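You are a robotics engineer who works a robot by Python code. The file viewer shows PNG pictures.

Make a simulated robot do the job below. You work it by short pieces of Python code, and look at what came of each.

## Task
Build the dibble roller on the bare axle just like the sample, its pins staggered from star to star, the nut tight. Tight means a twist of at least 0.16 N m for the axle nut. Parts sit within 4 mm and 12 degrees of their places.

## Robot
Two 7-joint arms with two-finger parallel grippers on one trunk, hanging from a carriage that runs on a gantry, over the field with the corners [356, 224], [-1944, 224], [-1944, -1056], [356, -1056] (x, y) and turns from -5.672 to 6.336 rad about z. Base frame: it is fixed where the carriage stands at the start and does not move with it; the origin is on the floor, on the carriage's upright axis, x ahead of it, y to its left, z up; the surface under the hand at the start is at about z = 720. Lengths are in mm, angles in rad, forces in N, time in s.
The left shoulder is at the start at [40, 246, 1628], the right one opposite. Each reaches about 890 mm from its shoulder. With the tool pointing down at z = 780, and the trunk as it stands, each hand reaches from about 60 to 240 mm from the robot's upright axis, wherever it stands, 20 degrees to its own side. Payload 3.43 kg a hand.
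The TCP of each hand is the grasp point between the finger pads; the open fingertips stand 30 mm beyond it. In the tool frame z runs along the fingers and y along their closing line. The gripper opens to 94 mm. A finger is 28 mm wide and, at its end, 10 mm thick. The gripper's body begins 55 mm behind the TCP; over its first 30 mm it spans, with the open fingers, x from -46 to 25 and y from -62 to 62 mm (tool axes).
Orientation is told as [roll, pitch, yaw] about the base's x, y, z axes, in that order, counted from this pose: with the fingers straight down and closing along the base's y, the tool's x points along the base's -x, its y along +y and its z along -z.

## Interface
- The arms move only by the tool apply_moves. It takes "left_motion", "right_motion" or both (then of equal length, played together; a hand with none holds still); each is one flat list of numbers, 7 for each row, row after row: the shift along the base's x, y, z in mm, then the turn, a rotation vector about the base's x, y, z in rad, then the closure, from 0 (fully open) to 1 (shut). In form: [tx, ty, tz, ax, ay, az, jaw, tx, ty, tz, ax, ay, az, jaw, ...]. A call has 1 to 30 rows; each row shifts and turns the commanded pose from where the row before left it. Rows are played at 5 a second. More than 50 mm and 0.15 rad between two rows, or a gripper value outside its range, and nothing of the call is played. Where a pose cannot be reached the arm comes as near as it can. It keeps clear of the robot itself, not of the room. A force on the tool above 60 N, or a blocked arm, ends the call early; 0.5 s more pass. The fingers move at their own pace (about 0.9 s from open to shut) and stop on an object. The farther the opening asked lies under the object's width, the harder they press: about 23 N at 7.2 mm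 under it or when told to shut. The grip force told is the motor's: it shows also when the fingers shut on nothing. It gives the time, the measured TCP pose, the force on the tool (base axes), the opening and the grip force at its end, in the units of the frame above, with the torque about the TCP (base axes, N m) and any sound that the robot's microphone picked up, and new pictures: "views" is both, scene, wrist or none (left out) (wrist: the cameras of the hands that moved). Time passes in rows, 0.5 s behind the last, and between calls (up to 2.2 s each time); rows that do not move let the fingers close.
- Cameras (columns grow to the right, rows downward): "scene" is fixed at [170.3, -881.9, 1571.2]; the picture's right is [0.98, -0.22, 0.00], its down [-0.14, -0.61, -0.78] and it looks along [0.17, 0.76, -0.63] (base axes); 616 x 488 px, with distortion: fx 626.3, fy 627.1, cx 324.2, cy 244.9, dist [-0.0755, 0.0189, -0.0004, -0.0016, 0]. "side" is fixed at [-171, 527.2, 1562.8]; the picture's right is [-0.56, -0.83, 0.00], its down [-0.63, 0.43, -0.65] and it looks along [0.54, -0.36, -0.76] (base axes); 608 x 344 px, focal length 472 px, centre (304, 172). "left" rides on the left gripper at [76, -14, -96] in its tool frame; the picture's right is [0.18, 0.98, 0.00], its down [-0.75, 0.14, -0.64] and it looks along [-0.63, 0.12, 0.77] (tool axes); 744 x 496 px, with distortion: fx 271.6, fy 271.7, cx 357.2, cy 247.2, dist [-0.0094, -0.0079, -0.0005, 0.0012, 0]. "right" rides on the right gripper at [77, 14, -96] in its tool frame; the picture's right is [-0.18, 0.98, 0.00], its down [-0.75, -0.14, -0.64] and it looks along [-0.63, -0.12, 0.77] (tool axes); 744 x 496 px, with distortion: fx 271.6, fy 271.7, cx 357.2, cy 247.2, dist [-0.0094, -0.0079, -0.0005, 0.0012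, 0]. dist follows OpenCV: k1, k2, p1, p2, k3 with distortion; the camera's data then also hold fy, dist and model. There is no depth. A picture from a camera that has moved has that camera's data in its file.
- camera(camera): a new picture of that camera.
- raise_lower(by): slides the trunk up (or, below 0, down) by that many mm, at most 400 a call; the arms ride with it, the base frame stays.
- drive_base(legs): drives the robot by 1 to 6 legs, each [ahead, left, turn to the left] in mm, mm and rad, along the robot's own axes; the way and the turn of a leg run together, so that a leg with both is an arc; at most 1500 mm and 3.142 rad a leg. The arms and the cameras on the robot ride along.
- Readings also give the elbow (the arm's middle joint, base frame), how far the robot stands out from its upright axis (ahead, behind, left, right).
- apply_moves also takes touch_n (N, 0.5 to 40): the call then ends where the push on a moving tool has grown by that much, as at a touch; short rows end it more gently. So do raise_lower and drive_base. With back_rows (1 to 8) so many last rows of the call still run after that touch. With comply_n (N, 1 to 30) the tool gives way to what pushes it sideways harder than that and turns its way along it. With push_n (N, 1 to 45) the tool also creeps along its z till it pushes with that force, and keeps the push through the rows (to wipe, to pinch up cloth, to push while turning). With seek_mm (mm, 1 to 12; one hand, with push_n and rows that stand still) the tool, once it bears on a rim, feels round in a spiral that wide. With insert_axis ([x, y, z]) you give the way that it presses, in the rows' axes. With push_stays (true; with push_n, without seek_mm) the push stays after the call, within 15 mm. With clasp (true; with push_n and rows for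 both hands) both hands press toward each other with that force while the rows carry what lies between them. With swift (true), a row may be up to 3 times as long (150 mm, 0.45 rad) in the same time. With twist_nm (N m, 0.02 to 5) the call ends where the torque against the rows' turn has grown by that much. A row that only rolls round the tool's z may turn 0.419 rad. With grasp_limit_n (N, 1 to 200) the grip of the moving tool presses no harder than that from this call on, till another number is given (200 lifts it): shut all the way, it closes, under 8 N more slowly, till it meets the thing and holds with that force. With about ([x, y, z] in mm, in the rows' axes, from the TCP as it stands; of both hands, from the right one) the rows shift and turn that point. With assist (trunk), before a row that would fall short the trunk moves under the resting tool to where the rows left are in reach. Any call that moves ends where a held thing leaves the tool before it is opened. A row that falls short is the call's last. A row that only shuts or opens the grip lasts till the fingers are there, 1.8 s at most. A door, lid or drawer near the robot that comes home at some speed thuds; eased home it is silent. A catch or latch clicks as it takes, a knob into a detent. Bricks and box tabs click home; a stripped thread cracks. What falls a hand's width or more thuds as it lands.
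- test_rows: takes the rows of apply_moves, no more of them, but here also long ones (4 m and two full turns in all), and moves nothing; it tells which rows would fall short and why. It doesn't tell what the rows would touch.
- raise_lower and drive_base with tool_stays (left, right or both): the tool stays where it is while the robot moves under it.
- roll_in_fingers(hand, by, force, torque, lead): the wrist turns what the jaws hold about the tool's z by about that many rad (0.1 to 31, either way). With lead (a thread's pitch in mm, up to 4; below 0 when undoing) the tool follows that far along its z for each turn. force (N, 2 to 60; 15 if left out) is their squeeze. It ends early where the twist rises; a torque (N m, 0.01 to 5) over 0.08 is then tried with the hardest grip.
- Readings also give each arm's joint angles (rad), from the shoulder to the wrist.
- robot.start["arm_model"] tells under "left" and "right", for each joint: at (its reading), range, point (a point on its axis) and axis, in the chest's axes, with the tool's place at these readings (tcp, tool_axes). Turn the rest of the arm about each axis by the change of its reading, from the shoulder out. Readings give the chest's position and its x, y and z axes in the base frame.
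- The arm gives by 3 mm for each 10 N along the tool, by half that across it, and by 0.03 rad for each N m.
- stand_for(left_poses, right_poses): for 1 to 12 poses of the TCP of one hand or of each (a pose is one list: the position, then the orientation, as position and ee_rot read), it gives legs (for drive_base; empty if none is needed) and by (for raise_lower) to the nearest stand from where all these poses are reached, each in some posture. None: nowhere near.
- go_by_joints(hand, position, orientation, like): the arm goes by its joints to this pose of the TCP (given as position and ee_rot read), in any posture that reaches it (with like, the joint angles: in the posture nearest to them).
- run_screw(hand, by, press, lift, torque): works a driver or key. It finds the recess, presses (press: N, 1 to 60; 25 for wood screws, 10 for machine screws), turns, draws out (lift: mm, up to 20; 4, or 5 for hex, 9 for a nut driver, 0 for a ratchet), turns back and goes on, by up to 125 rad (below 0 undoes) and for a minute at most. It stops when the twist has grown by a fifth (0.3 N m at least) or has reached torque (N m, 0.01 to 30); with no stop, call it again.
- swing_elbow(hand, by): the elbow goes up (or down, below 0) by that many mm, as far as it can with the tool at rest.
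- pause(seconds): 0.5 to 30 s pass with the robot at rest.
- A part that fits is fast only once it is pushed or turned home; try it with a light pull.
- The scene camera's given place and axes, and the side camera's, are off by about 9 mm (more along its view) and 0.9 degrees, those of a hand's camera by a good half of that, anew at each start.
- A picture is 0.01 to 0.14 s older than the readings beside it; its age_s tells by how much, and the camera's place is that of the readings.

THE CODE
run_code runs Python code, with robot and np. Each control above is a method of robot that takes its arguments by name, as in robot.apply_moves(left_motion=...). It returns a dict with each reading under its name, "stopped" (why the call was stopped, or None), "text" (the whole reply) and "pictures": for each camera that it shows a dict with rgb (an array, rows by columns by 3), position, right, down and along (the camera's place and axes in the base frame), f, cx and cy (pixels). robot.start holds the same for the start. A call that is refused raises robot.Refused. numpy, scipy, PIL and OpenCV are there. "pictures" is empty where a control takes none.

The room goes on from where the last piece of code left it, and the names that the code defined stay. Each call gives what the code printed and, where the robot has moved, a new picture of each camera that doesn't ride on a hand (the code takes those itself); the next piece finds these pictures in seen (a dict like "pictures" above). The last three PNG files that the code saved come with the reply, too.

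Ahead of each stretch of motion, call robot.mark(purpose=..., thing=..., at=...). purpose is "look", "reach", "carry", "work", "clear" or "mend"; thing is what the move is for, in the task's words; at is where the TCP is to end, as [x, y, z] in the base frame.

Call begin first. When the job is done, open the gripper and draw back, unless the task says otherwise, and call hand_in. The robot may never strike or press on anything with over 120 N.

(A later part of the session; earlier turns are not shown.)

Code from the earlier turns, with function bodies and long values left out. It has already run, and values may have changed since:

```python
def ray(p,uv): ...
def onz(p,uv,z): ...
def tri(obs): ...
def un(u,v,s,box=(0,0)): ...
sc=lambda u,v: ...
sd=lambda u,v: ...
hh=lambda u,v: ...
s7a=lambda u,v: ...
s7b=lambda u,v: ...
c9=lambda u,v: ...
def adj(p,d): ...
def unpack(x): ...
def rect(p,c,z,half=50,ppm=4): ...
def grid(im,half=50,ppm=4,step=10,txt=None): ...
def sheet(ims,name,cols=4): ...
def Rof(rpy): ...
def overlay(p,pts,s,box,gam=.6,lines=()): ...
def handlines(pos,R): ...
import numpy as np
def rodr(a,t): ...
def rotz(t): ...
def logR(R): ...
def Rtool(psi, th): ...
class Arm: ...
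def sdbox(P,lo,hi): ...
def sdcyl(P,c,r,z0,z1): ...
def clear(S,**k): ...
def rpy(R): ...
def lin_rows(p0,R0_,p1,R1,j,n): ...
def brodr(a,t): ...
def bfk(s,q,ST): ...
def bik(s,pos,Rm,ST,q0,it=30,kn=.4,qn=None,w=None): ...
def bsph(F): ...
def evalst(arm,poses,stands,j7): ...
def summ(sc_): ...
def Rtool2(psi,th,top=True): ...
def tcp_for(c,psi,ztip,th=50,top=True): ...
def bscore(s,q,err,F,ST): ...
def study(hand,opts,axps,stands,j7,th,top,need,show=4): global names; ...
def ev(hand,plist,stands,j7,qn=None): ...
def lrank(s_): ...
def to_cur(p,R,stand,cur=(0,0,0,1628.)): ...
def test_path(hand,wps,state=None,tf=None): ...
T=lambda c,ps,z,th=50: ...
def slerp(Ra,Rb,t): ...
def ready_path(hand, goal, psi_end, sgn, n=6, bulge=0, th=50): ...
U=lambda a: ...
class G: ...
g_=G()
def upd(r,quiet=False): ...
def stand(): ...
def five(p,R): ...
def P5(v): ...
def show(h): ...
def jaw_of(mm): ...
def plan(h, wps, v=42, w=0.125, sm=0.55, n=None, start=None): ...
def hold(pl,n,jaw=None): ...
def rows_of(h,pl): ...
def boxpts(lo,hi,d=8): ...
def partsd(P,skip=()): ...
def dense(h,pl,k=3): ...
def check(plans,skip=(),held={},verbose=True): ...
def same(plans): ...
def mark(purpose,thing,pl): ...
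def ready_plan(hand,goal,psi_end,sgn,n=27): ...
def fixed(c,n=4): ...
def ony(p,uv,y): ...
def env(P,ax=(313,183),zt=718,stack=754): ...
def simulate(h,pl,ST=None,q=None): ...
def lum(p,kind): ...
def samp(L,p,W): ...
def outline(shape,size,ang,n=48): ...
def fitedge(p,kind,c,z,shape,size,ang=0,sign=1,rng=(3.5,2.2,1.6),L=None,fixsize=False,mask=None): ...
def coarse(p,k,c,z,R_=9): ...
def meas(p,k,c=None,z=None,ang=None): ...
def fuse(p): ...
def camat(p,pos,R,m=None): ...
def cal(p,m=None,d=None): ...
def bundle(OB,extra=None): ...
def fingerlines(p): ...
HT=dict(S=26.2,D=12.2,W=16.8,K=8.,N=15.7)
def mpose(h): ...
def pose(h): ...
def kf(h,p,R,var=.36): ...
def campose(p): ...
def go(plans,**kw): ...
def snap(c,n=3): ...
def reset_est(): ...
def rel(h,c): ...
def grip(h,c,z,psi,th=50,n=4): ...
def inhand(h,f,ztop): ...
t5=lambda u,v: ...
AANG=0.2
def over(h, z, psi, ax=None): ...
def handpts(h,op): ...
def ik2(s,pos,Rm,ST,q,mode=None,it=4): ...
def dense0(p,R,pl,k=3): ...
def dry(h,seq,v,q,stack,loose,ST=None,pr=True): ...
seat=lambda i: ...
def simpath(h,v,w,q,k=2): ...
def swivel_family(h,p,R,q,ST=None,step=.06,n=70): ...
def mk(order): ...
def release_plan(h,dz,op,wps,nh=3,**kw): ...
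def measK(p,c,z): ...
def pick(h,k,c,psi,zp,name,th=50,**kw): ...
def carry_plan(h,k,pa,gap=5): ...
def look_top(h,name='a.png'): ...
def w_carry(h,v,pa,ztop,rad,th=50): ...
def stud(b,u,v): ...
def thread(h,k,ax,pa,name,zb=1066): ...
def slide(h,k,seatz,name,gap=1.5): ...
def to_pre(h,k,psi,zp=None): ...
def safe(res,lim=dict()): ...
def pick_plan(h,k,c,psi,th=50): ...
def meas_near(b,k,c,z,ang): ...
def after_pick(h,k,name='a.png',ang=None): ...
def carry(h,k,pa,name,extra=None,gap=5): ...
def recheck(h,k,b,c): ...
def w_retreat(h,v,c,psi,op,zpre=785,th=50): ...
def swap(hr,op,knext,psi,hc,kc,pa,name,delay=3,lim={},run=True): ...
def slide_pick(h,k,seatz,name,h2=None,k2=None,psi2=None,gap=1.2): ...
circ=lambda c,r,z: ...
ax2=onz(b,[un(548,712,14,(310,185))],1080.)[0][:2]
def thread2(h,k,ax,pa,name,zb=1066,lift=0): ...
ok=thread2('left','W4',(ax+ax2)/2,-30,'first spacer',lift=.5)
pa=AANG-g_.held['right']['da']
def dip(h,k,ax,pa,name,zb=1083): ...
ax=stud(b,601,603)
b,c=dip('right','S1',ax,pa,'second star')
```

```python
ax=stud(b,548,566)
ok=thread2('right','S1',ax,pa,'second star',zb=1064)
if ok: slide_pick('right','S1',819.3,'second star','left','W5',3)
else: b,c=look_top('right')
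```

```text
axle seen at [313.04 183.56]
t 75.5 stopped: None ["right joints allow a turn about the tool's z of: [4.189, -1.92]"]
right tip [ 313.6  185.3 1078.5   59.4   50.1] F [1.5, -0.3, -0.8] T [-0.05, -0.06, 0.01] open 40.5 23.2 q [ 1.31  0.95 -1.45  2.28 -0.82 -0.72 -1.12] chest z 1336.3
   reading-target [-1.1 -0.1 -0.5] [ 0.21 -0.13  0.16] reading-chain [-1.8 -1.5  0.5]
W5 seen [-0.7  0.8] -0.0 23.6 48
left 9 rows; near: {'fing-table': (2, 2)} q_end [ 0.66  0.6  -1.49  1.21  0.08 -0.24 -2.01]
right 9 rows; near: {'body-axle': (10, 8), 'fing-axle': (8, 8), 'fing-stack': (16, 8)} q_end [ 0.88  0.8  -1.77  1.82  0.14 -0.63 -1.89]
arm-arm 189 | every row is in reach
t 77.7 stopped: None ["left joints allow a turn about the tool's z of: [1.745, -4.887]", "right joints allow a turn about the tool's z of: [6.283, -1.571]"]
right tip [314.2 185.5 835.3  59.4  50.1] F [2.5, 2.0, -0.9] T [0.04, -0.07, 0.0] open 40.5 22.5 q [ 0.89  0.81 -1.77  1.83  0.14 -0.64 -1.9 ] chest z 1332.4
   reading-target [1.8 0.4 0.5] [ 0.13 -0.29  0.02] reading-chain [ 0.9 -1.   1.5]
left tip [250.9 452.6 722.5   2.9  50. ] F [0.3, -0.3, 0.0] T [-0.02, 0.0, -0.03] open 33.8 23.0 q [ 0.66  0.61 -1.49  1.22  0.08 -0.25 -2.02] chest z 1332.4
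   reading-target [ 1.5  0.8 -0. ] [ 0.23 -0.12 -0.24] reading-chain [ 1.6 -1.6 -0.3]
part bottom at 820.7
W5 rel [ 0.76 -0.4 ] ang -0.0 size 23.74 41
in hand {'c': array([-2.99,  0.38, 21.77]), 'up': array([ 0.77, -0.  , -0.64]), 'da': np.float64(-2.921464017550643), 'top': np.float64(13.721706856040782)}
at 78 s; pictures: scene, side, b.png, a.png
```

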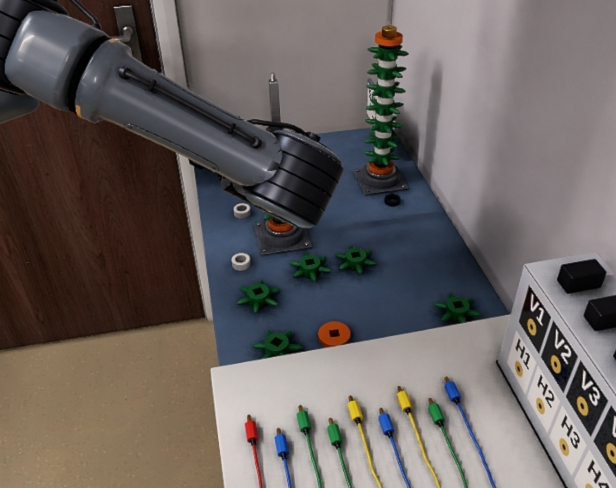

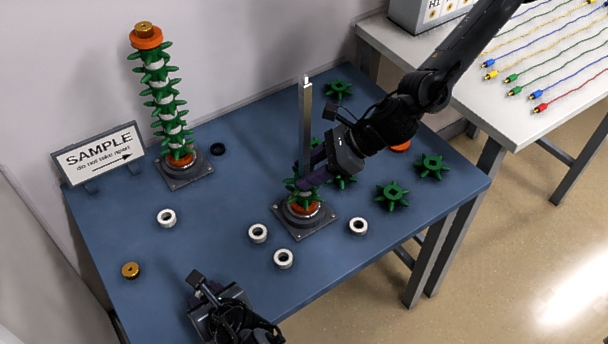

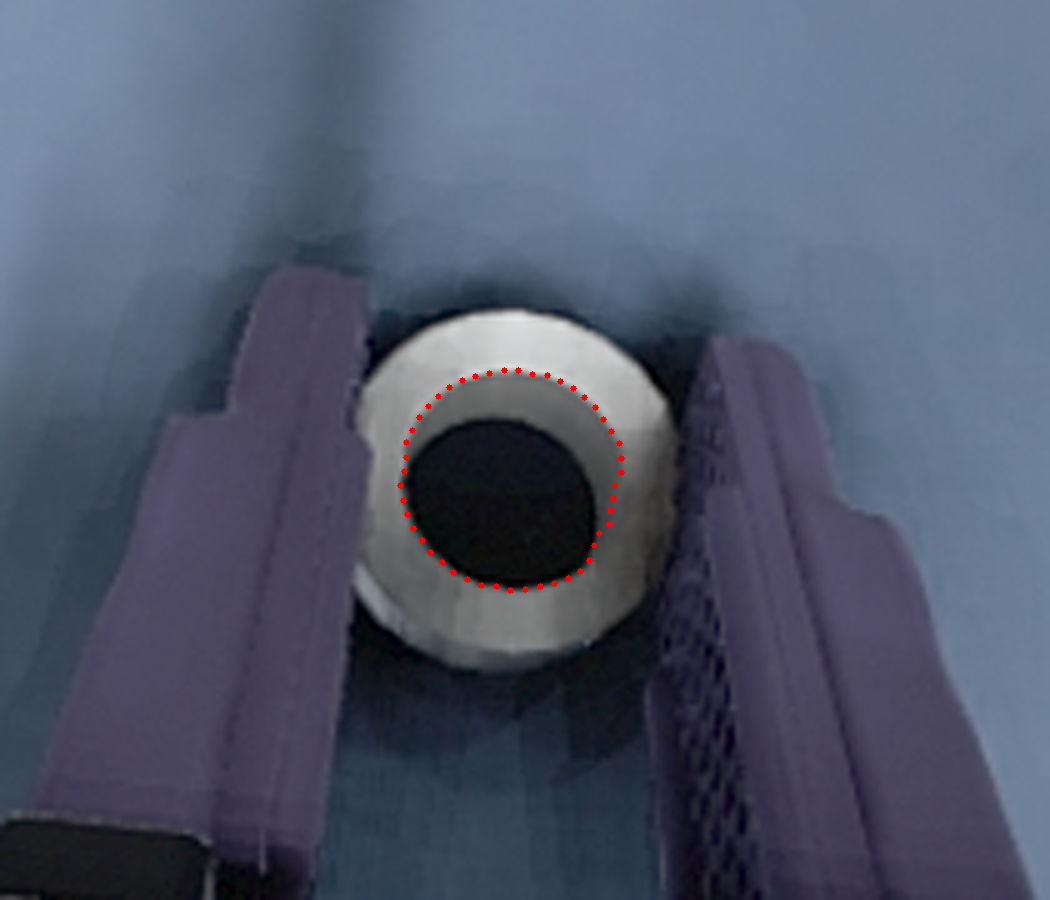

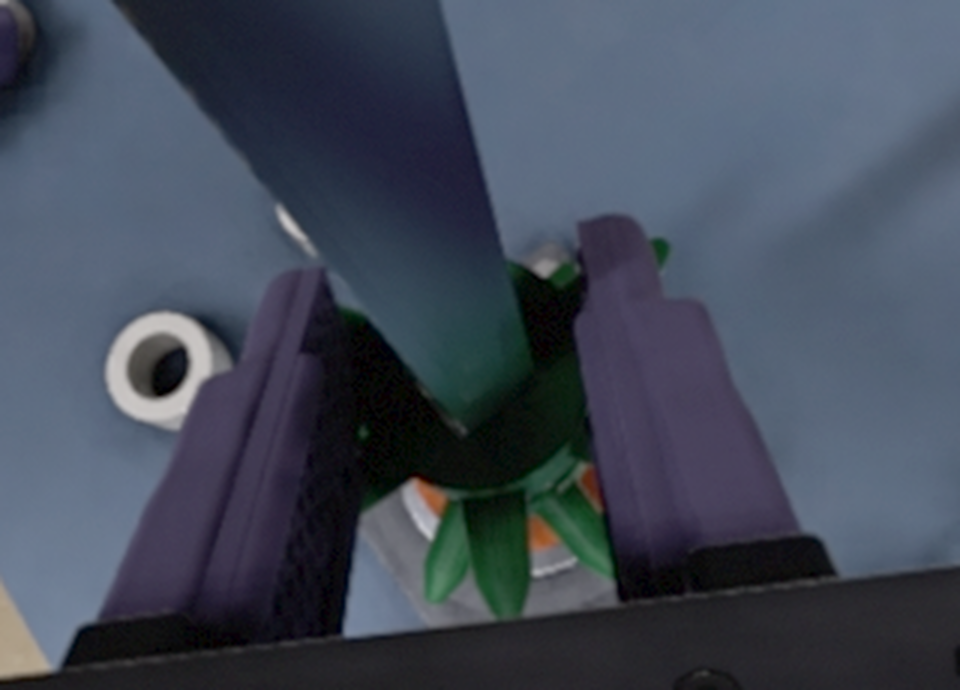

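```python
g_.stack=845.5
b,c=swap('right',62,'S4',13.5,'left','W5',-30,'second spacer')
```

```text
left 18 rows; near: {'fing-axle': (7, 17), 'fing-table': (3, 2), 'held-axle': (5, 17)} q_end [ 1.3   0.45 -1.33  1.91 -0.88 -0.42 -1.46]
right 18 rows; near: {'body-axle': (10, 2), 'fing-axle': (8, 0), 'fing-stack': (-10, 0)} q_end [ 0.16  0.68 -1.57  1.82  1.39 -0.89 -2.54]
arm-arm 181 | every row is in reach
t 82.4 stopped: None ["left joints allow a turn about the tool's z of: [2.094, -4.712]", "right joints allow a turn about the tool's z of: [6.109, -0.524]"]
right tip [235.1  -2.3 763.5  13.5  49.9] F [-0.1, -0.9, 1.1] T [0.01, 0.01, 0.02] open 62.0 0.1 q [ 0.1   0.69 -1.48  1.83  1.34 -0.86 -2.55] chest z 1331.9
   reading-target [-0.3 -1.9 -0.8] [0.12 0.3  0.05] reading-chain [-0.5 -3.4  0.6]
left tip [ 310.4  183.6 1103.6  -29.9   49.7] F [-0.1, 0.4, -0.3] T [0.02, -0.02, 0.01] open 33.8 23.1 q [ 1.31  0.45 -1.33  1.92 -0.89 -0.43 -1.44] chest z 1331.9
   reading-target [-2.9 -0.7  0.3] [0.07 0.27 0.08] reading-chain [0. 0. 0.]
part middle [ 310.23  182.48 1117.8 ] tip [ 309.68  183.22 1104.09  -29.89   49.67]
at 82 s; pictures: scene, side, b.png, a.png
```

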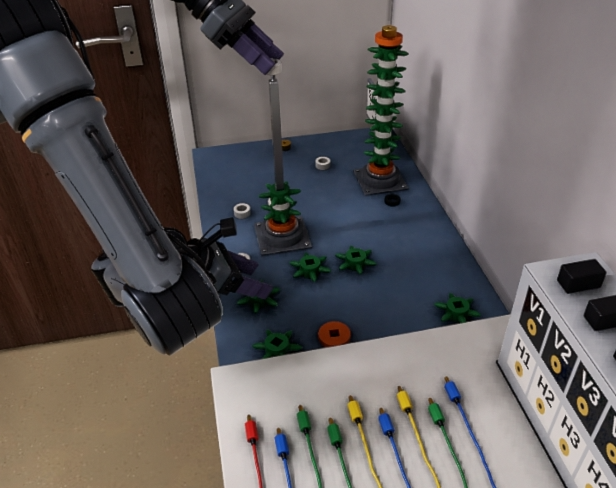

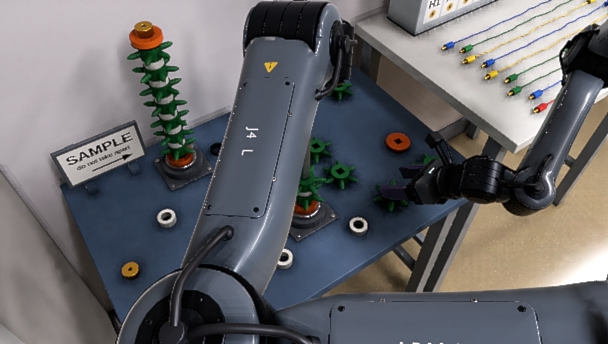

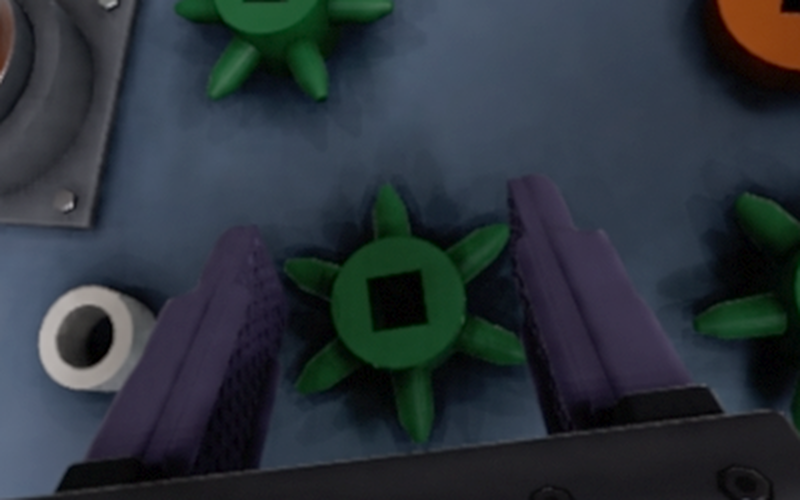

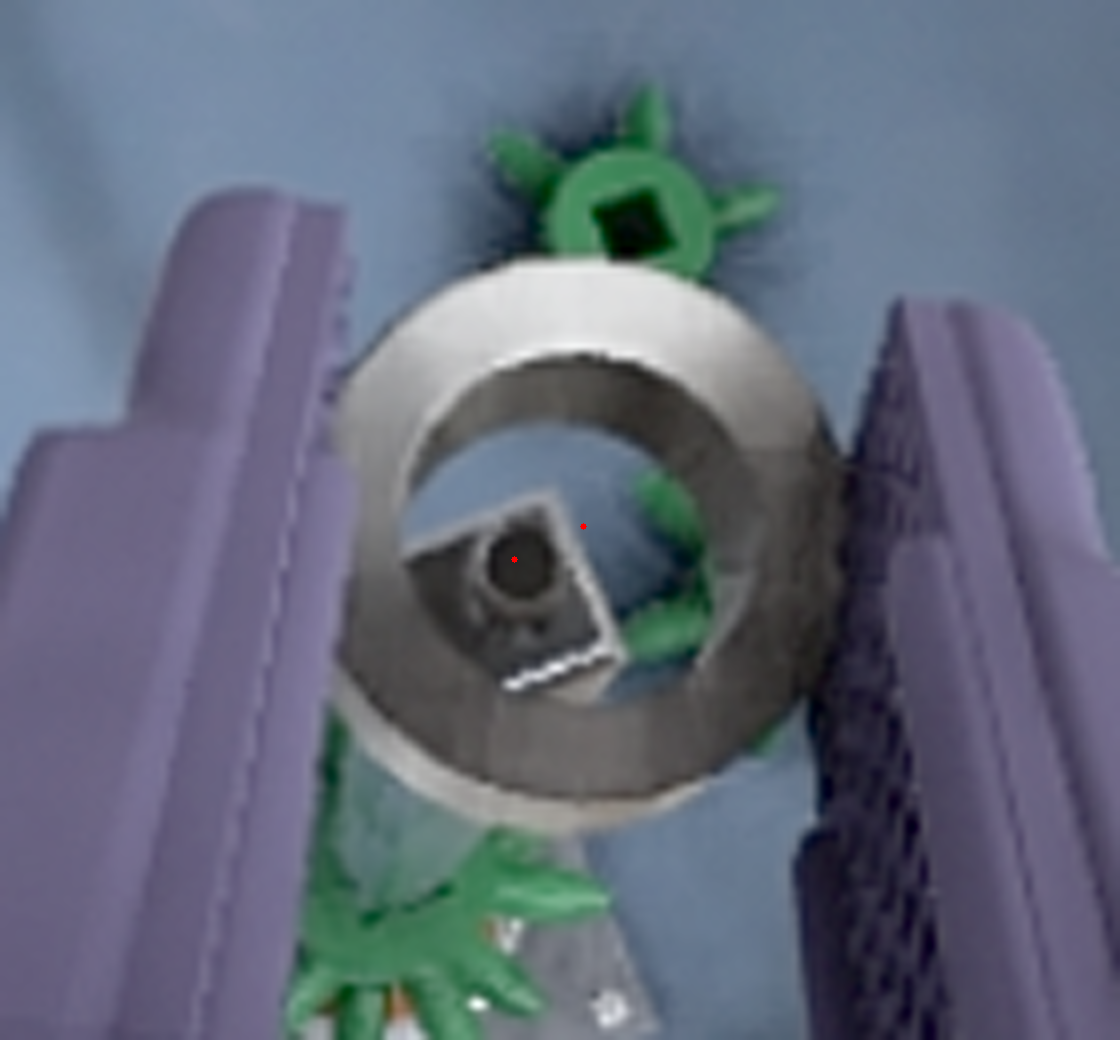

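```python
ax=stud(b,522,563)-1.0*U(-30)
b,c=dip('left','W5',ax,-30,'second spacer')
```

```text
axle seen at [313.37 183.04]
t 83.5 stopped: None ["left joints allow a turn about the tool's z of: [2.094, -4.887]"]
left tip [ 313.   184.4 1086.2  -29.9   50. ] F [0.0, 0.0, -0.7] T [-0.01, 0.0, -0.01] open 33.8 23.3 q [ 1.27  0.45 -1.35  1.9  -0.84 -0.44 -1.5 ] chest z 1331.9
   reading-target [2.6 0.3 0.2] [ 0.12 -0.09  0.23] reading-chain [ 1.9 -0.1  0.7]
part middle [ 313.89  183.73 1099.97] tip [ 313.44  184.44 1086.25  -29.87   50.06]
at 84 s; pictures: scene, side, a.png
```

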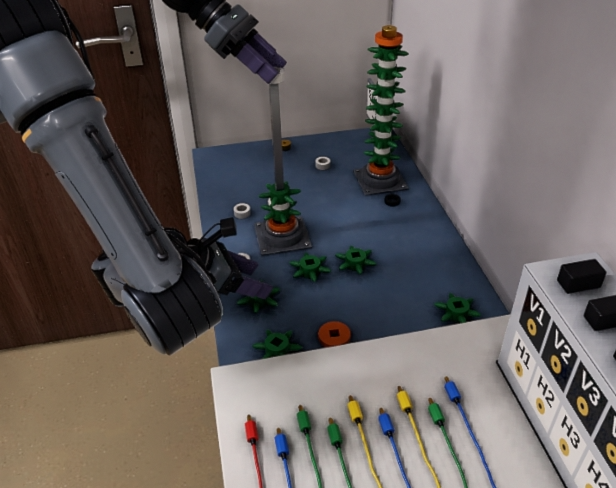

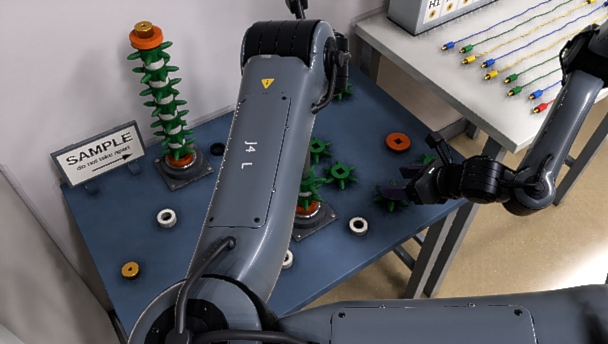

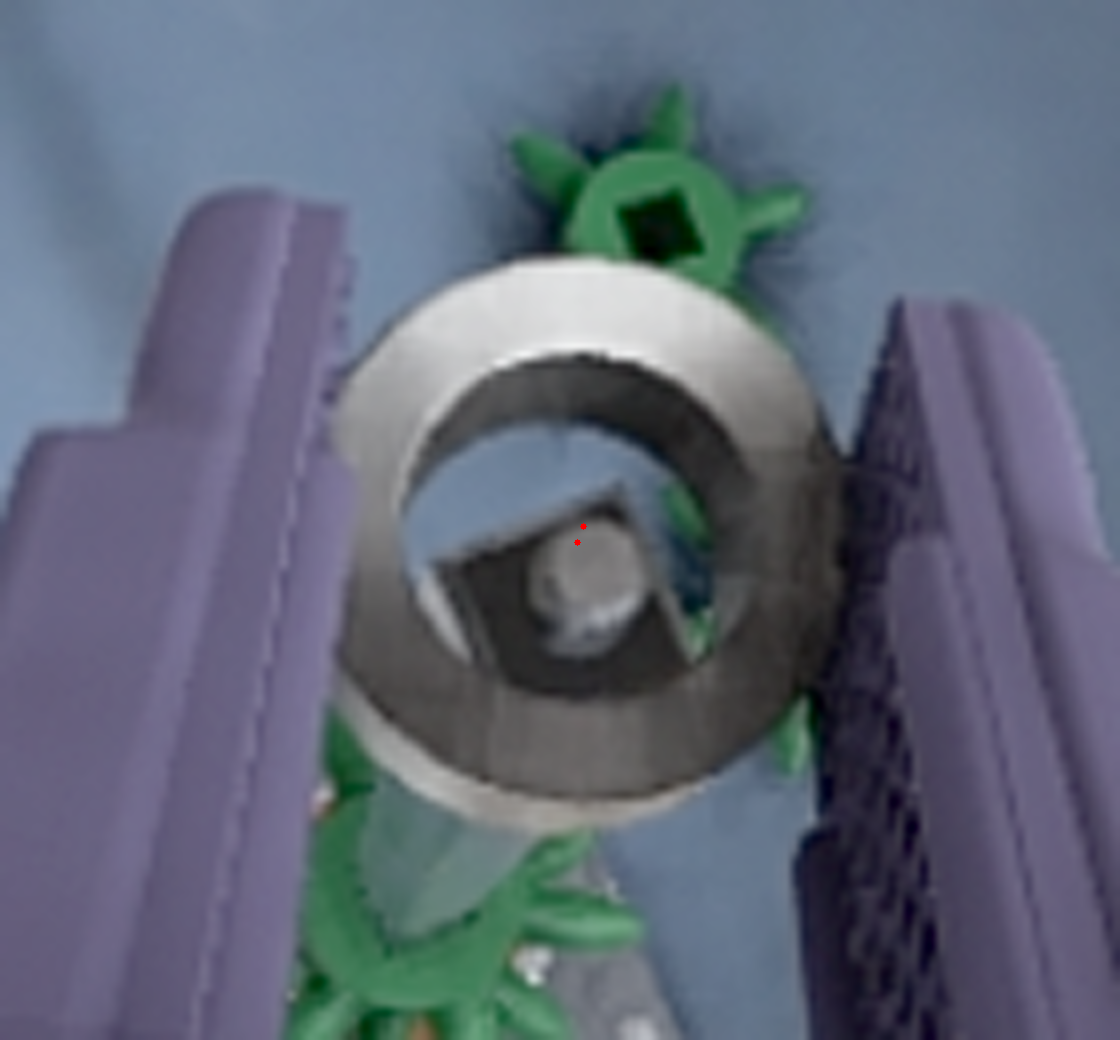

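```python
ax=stud(b,596,566)
ok=thread2('left','W5',ax,-30,'second spacer')
if ok: slide_pick('left','W5',845.7,'second spacer','right','S4',13.5)
else: b,c=look_top('left')
```

```text
axle seen at [311.88 182.98]
t 84.9 stopped: None ["left joints allow a turn about the tool's z of: [2.094, -5.061]"]
left tip [ 314.2  185.7 1069.   -30.2   50.1] F [0.1, -0.2, -0.2] T [0.02, 0.04, 0.01] open 33.8 22.6 q [ 1.24  0.46 -1.37  1.89 -0.79 -0.44 -1.56] chest z 1331.9
   reading-target [ 2.7  2.  -0.1] [ 0.09 -0.21 -0.18] reading-chain [0. 0. 0.]
S4 seen [0.7 2. ] 13.9 17.5 48
left 8 rows; near: {'body-axle': (13, 7), 'fing-axle': (4, 7), 'fing-stack': (4, 7)} q_end [ 0.93  0.39 -1.6   1.52 -0.28 -0.35 -2.04]
right 8 rows; near: {'fing-table': (14, 7)} q_end [ 0.1   0.65 -1.48  1.72  1.26 -0.83 -2.45]
arm-arm 143 | every row is in reach
t 87.1 stopped: None ["left joints allow a turn about the tool's z of: [1.745, -4.189]", "right joints allow a turn about the tool's z of: [6.109, -0.873]"]
left tip [314.  184.9 849.6 -30.3  50.2] F [0.4, -2.0, 0.2] T [0.01, 0.0, -0.01] open 33.8 22.5 q [ 0.92  0.39 -1.6   1.52 -0.28 -0.34 -2.04] chest z 1331.9
   reading-target [-0.2 -1.3 -0.8] [-0.37  0.08 -0.14] reading-chain [-0.2 -1.3 -0.8]
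right tip [236.3   0.4 733.6  13.8  50. ] F [0.3, -0.3, 0.6] T [0.01, -0.02, 0.03] open 40.6 23.6 q [ 0.09  0.65 -1.48  1.72  1.25 -0.83 -2.44] chest z 1331.9
   reading-target [-0.9  0.  -1.1] [ 0.16  0.14 -0.09] reading-chain [-1.2 -2.5 -0.3]
part bottom at 846.5
S4 rel [-1.05 -0.12] ang 13.75 size 17.78 48
in hand {'c': array([-5.3 ,  0.11, 21.32]), 'up': array([ 0.77, -0.  , -0.64]), 'da': np.float64(-0.08030707785389701), 'top': np.float64(12.246437766278746)}
at 87 s; pictures: scene, side, b.png, a.png
```

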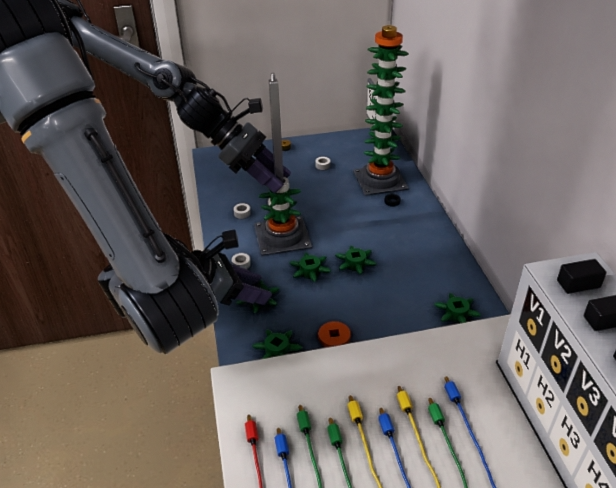

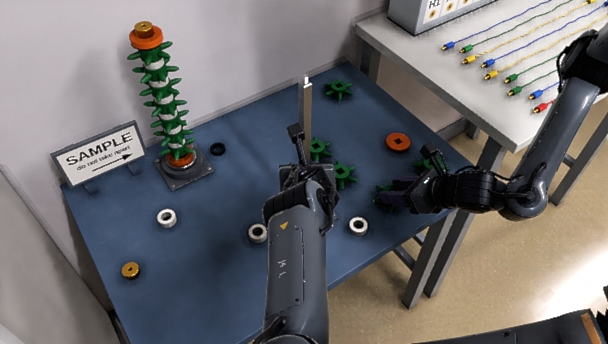

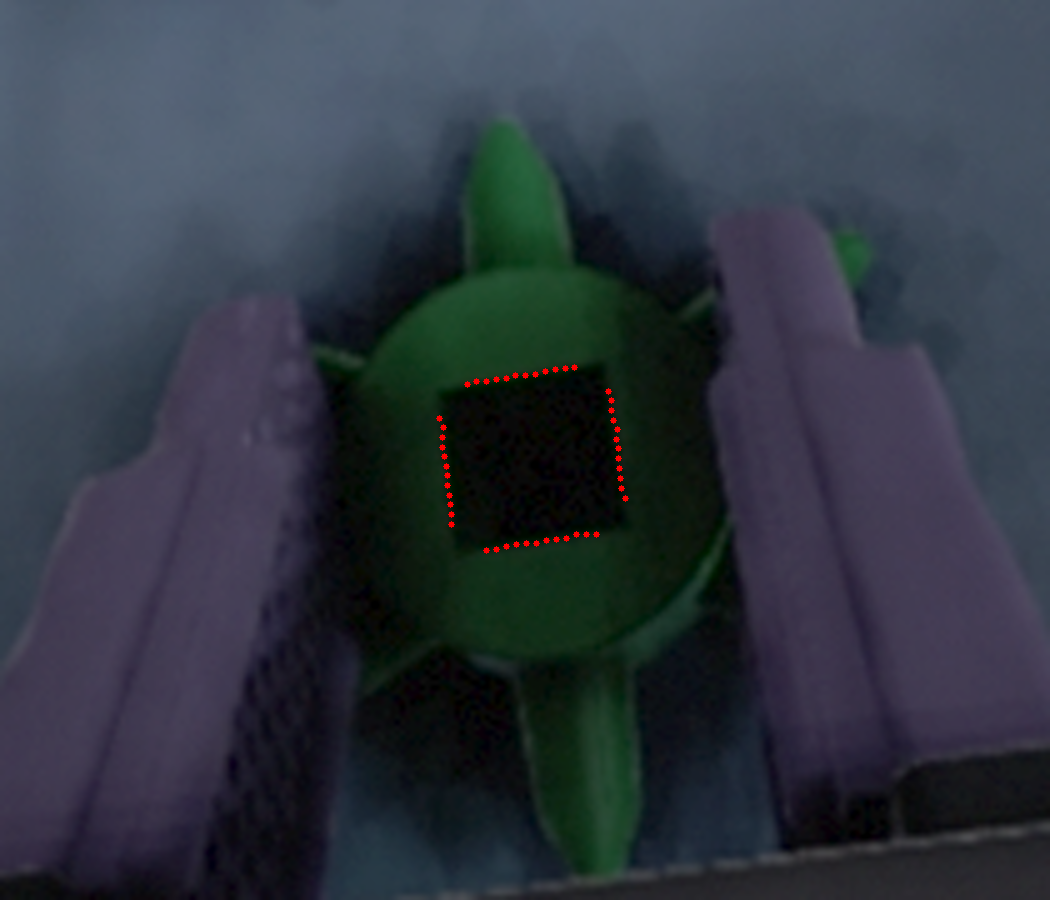

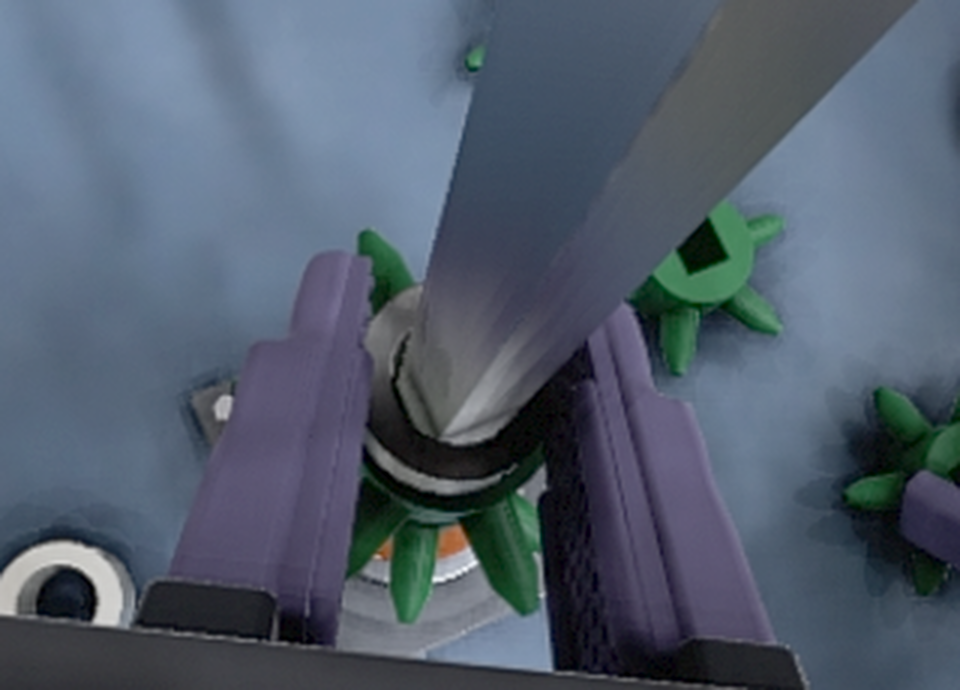

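```python
g_.stack=862.5
pa=90+AANG-g_.held['right']['da']; print(pa)
b,c=swap('left',54,'W3',0,'right','S4',pa,'third star')
```

```text
90.2803070778539
left 22 rows; near: {'body-axle': (13, 2), 'body-stack': (16, 11), 'fing-axle': (4, 0), 'fing-stack': (-13, 0), 'fing-table': (32, 12)} q_end [ 0.74  0.36 -1.61  1.27  0.09 -0.51 -1.97]
right 22 rows; near: {'fing-axle': (19, 21), 'fing-table': (14, 2), 'held-axle': (5, 21)} q_end [ 1.16  1.02 -1.11  2.12 -0.89 -0.09 -1.66]
arm-arm 137 | every row is in reach
t 92.0 stopped: None ["left joints allow a turn about the tool's z of: [1.92, -3.491]", "right joints allow a turn about the tool's z of: [4.712, -1.396]"]
left tip [317.1 295.7 756.3  -0.1  50. ] F [1.1, 0.5, -1.1] T [-0.01, 0.0, 0.04] open 53.8 0.2 q [ 0.76  0.37 -1.62  1.29  0.08 -0.53 -1.96] chest z 1330.3
   reading-target [-2.1 -0.4  3.8] [ 0.26  0.04 -0.13] reading-chain [0. 0. 0.]
right tip [ 313.6  184.7 1113.7   90.3   50. ] F [-0.6, 0.6, -1.5] T [0.02, -0.01, 0.04] open 40.6 22.9 q [ 1.17  1.03 -1.13  2.12 -0.88 -0.09 -1.66] chest z 1330.3
   reading-target [-0.6  0.4 -1.6] [ 0.08 -0.07 -0.04] reading-chain [-1.3 -2.2 -0.9]
part middle [ 313.53  183.72 1125.68] tip [ 313.42  184.79 1113.44   90.26   50.03]
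at 92 s; pictures: scene, side, b.png, a.png
```

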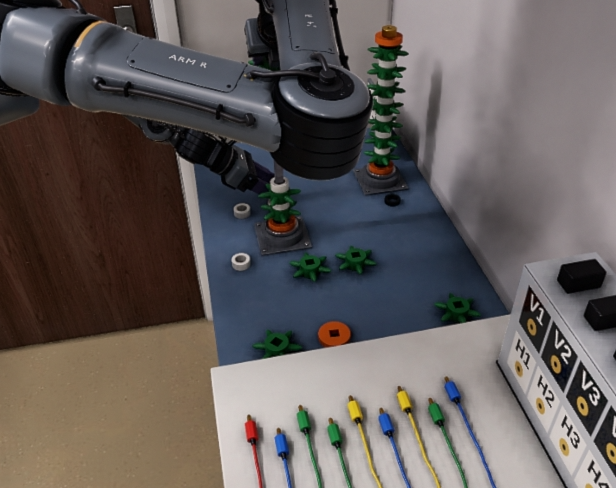

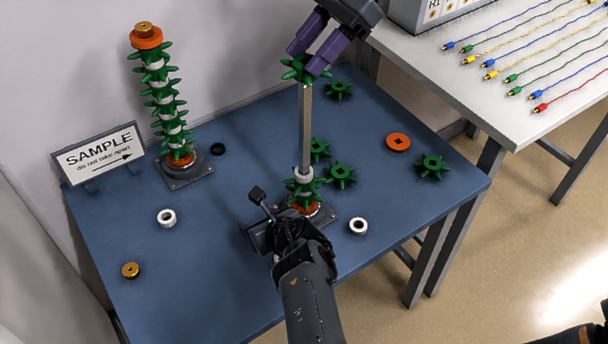

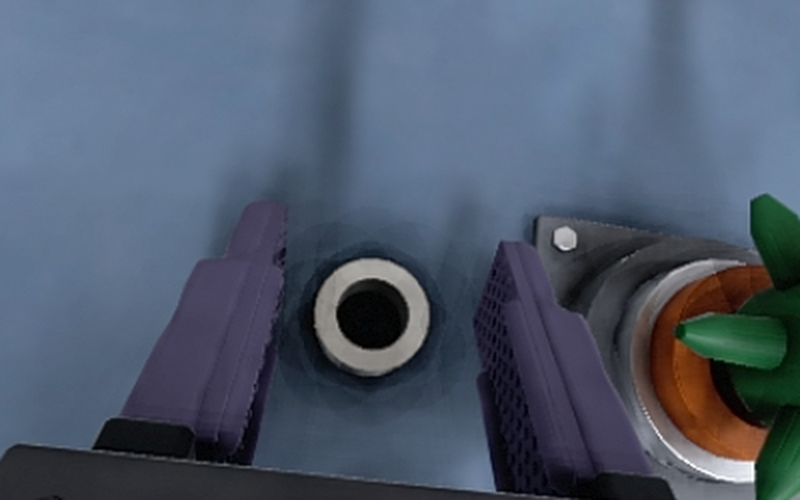

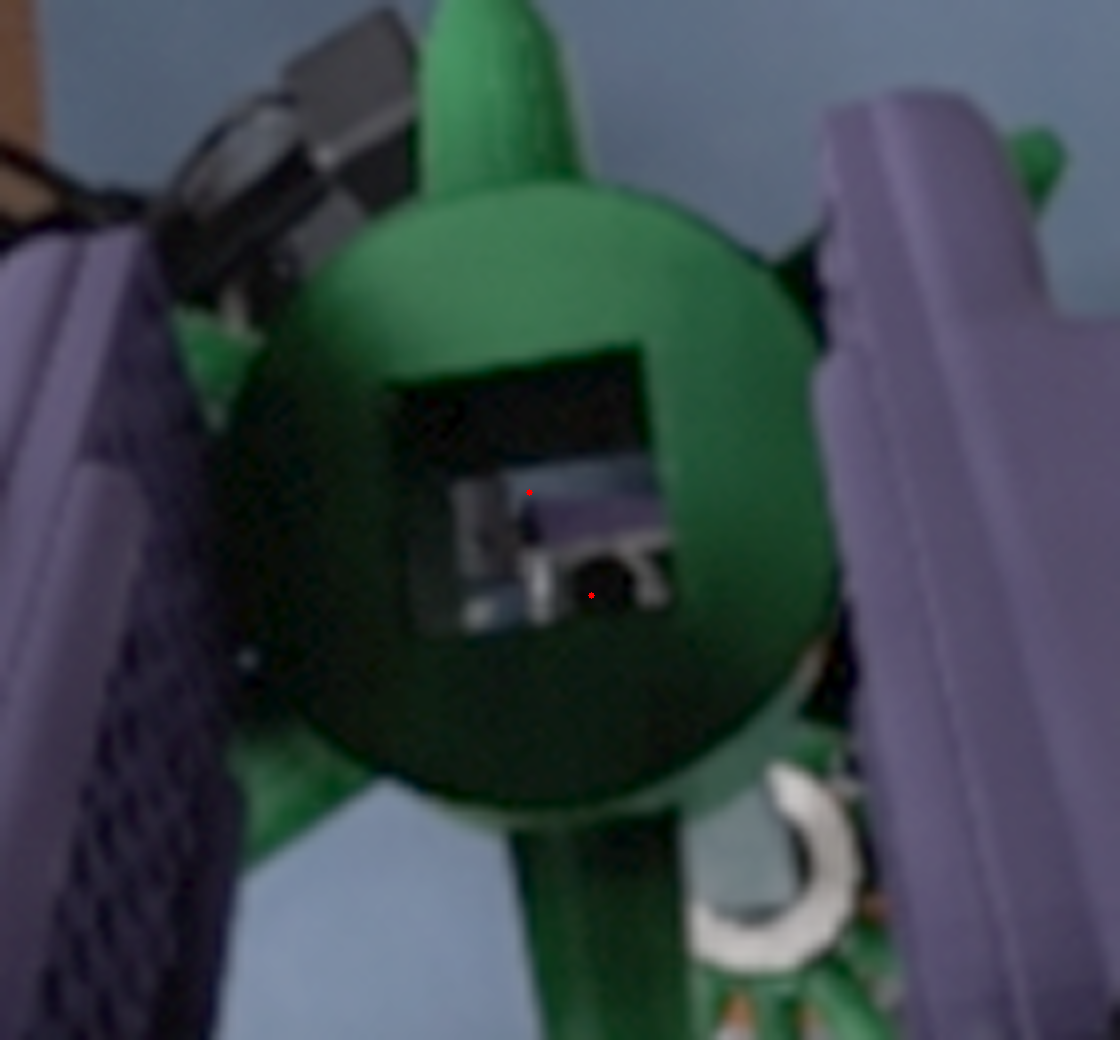

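```python
ax=stud(b,601,593); ax=c[:2]+.5*(ax-c[:2])
b,c=dip('right','S4',ax,pa,'third star')
```

```text
axle seen at [314.68 183.56]
t 93.3 stopped: None ["right joints allow a turn about the tool's z of: [4.712, -1.396]"]
right tip [ 313.9  184.8 1096.9   90.3   50. ] F [0.2, -0.4, -0.2] T [-0.02, -0.03, -0.01] open 40.6 22.6 q [ 1.14  1.03 -1.14  2.11 -0.85 -0.11 -1.69] chest z 1330.5
   reading-target [-0.6  0.6 -0.2] [ 0.08 -0.07 -0.04] reading-chain [-1.7 -1.8 -0.4]
part middle [ 313.89  183.95 1109.14] tip [ 313.79  185.01 1096.89   90.28   50.03]
at 93 s; pictures: scene, side, a.png
```

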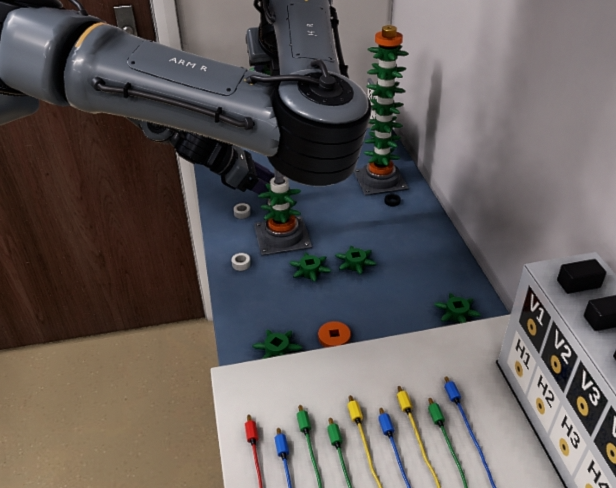

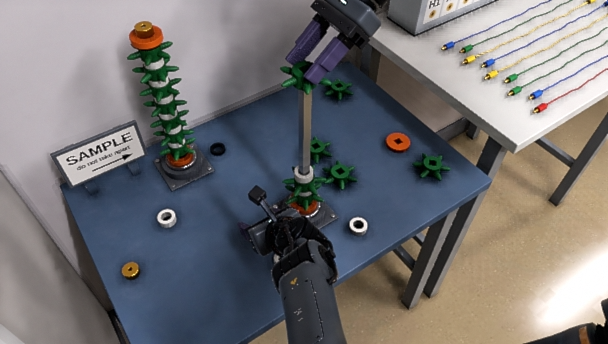

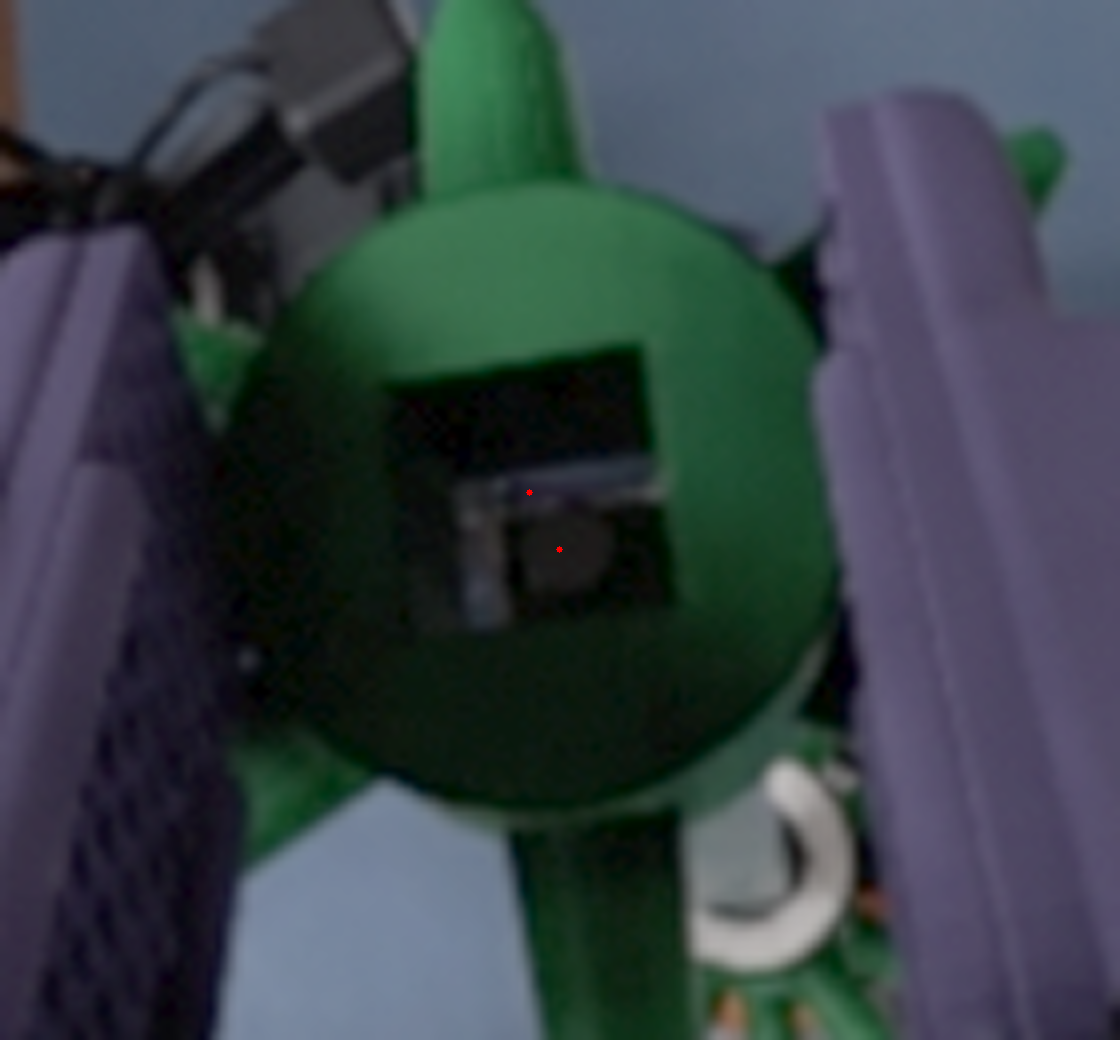

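```python
ax=stud(b,566,548)
ok=thread2('right','S4',ax,pa,'third star',zb=1064)
if ok: slide_pick('right','S4',862.7,'third star','left','W3',0)
else: b,c=look_top('right')
```

```text
axle seen at [314.43 183.5 ]
t 94.9 stopped: None ["right joints allow a turn about the tool's z of: [4.887, -1.222]"]
right tip [ 314.4  184.6 1078.    90.3   50. ] F [0.0, 0.1, -0.6] T [0.0, 0.02, -0.01] open 40.6 23.5 q [ 1.1   1.03 -1.16  2.1  -0.81 -0.12 -1.74] chest z 1330.5
   reading-target [0.5 0.  0.2] [ 0.08 -0.07 -0.04] reading-chain [-0.8 -2.1 -0. ]
W3 seen [ 0.  -0.1] -0.0 23.8 48
left 8 rows; near: {'body-stack': (16, 1), 'fing-stack': (23, 0), 'fing-table': (2, 2), 'body-parts': (17, 2), 'fing-parts': (26, 3)} q_end [ 0.72  0.31 -1.64  1.15  0.13 -0.44 -1.96]
right 8 rows; near: {'body-axle': (10, 5), 'fing-axle': (8, 0), 'fing-stack': (15, 7)} q_end [ 0.79  0.9  -1.34  1.78 -0.42 -0.12 -2.17]
arm-arm 76 | every row is in reach
t 96.9 stopped: None ["left joints allow a turn about the tool's z of: [1.92, -3.316]", "right joints allow a turn about the tool's z of: [5.934, -0.873]"]
right tip [314.6 184.5 878.3  90.3  50. ] F [-0.9, 0.0, 1.4] T [0.0, 0.02, 0.0] open 40.6 23.0 q [ 0.79  0.9  -1.34  1.78 -0.42 -0.12 -2.17] chest z 1331.6
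   reading-target [ 0.8 -0.3  1.5] [0.12 0.04 0.05] reading-chain [-0.4 -2.4  1.3]
left tip [319.2 295.5 721.6   0.2  50. ] F [0.1, -0.3, 4.0] T [0.05, 0.0, -0.04] open 34.9 22.8 q [ 0.72  0.29 -1.64  1.13  0.13 -0.44 -1.96] chest z 1331.6
   reading-target [ 0.6 -1.2 -2.4] [ 0.   -0.08  0.44] reading-chain [ 1.  -0.8 -2.6]
part bottom at 864.3
W3 rel [-0.26 -0.5 ] ang -0.0 size 23.85 41
in hand {'c': array([-2.62,  0.5 , 20.11]), 'up': array([ 0.77,  0.  , -0.64]), 'da': np.float64(-0.18472107568077406), 'top': np.float64(15.075007671451772)}
at 97 s; pictures: scene, side, b.png, a.png
```

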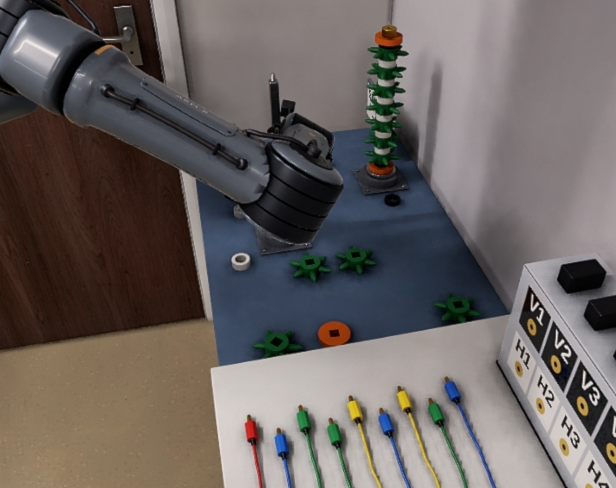

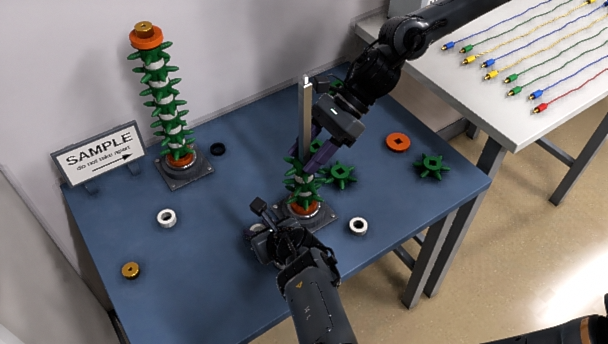

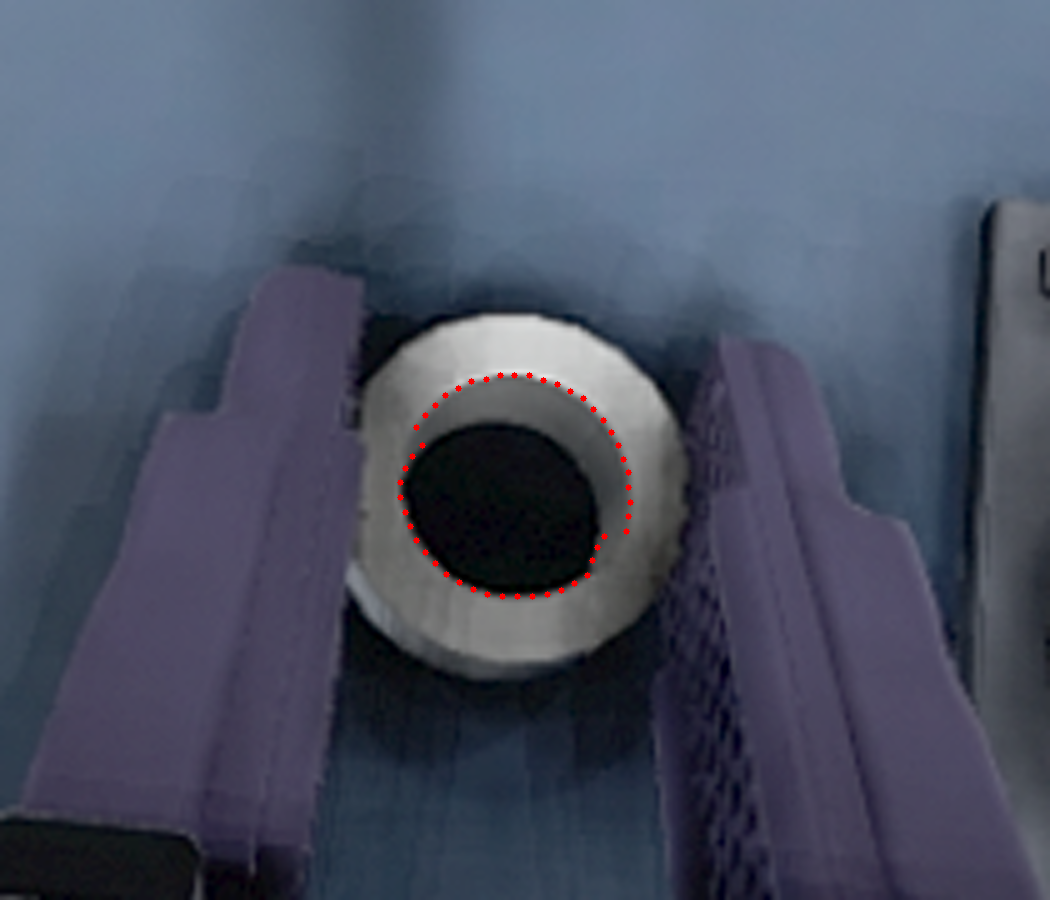

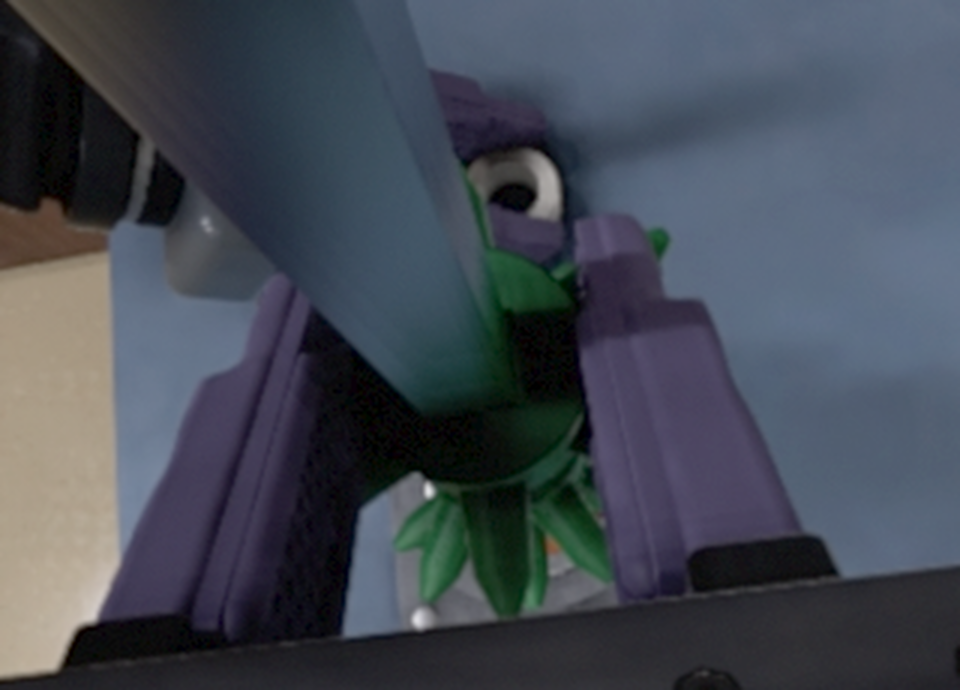

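```python
g_.stack=889
b,c=swap('right',62,'S5',-17,'left','W3',-30,'third spacer')
```

```text
left 22 rows; near: {'body-stack': (15, 0), 'body-table': (33, 0), 'fing-axle': (6, 15), 'fing-stack': (32, 0), 'fing-table': (1, 0), 'body-parts': (16, 2), 'fing-parts': (26, 2), 'held-axle': (5, 15)} q_end [ 1.33  0.45 -1.37  1.91 -0.85 -0.41 -1.44]
right 22 rows; near: {'body-axle': (10, 0), 'fing-axle': (8, 0), 'fing-stack': (-11, 0)} q_end [-0.42  0.47 -0.74  1.87  1.39 -0.72 -2.72]
arm-arm 72 | every row is in reach
t 102.1 stopped: None ["left joints allow a turn about the tool's z of: [2.094, -4.712]", "right joints allow a turn about the tool's z of: [3.665, -0.175]"]
right tip [ 248.2 -135.2  764.3  -17.    50. ] F [-1.3, 0.2, -1.0] T [-0.01, 0.01, -0.01] open 61.9 0.1 q [-0.47  0.4  -0.64  1.88  1.32 -0.67 -2.76] chest z 1332.1
   reading-target [-1.4  0.8  1.3] [-0.17  0.09 -0.04] reading-chain [-2.5 -1.3  1.7]
left tip [ 316.8  183.9 1099.6  -30.    50.1] F [-1.0, -0.4, -0.4] T [-0.01, 0.02, 0.02] open 34.9 23.1 q [ 1.33  0.45 -1.37  1.9  -0.84 -0.4  -1.46] chest z 1332.1
   reading-target [ 2.4  0.2 -2.4] [-0.17  0.01 -0.  ] reading-chain [0. 0. 0.]
part middle [ 317.59  184.02 1115.22] tip [ 318.06  184.28 1100.15  -29.96   50.08]
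at 102 s; pictures: scene, side, b.png, a.png
```

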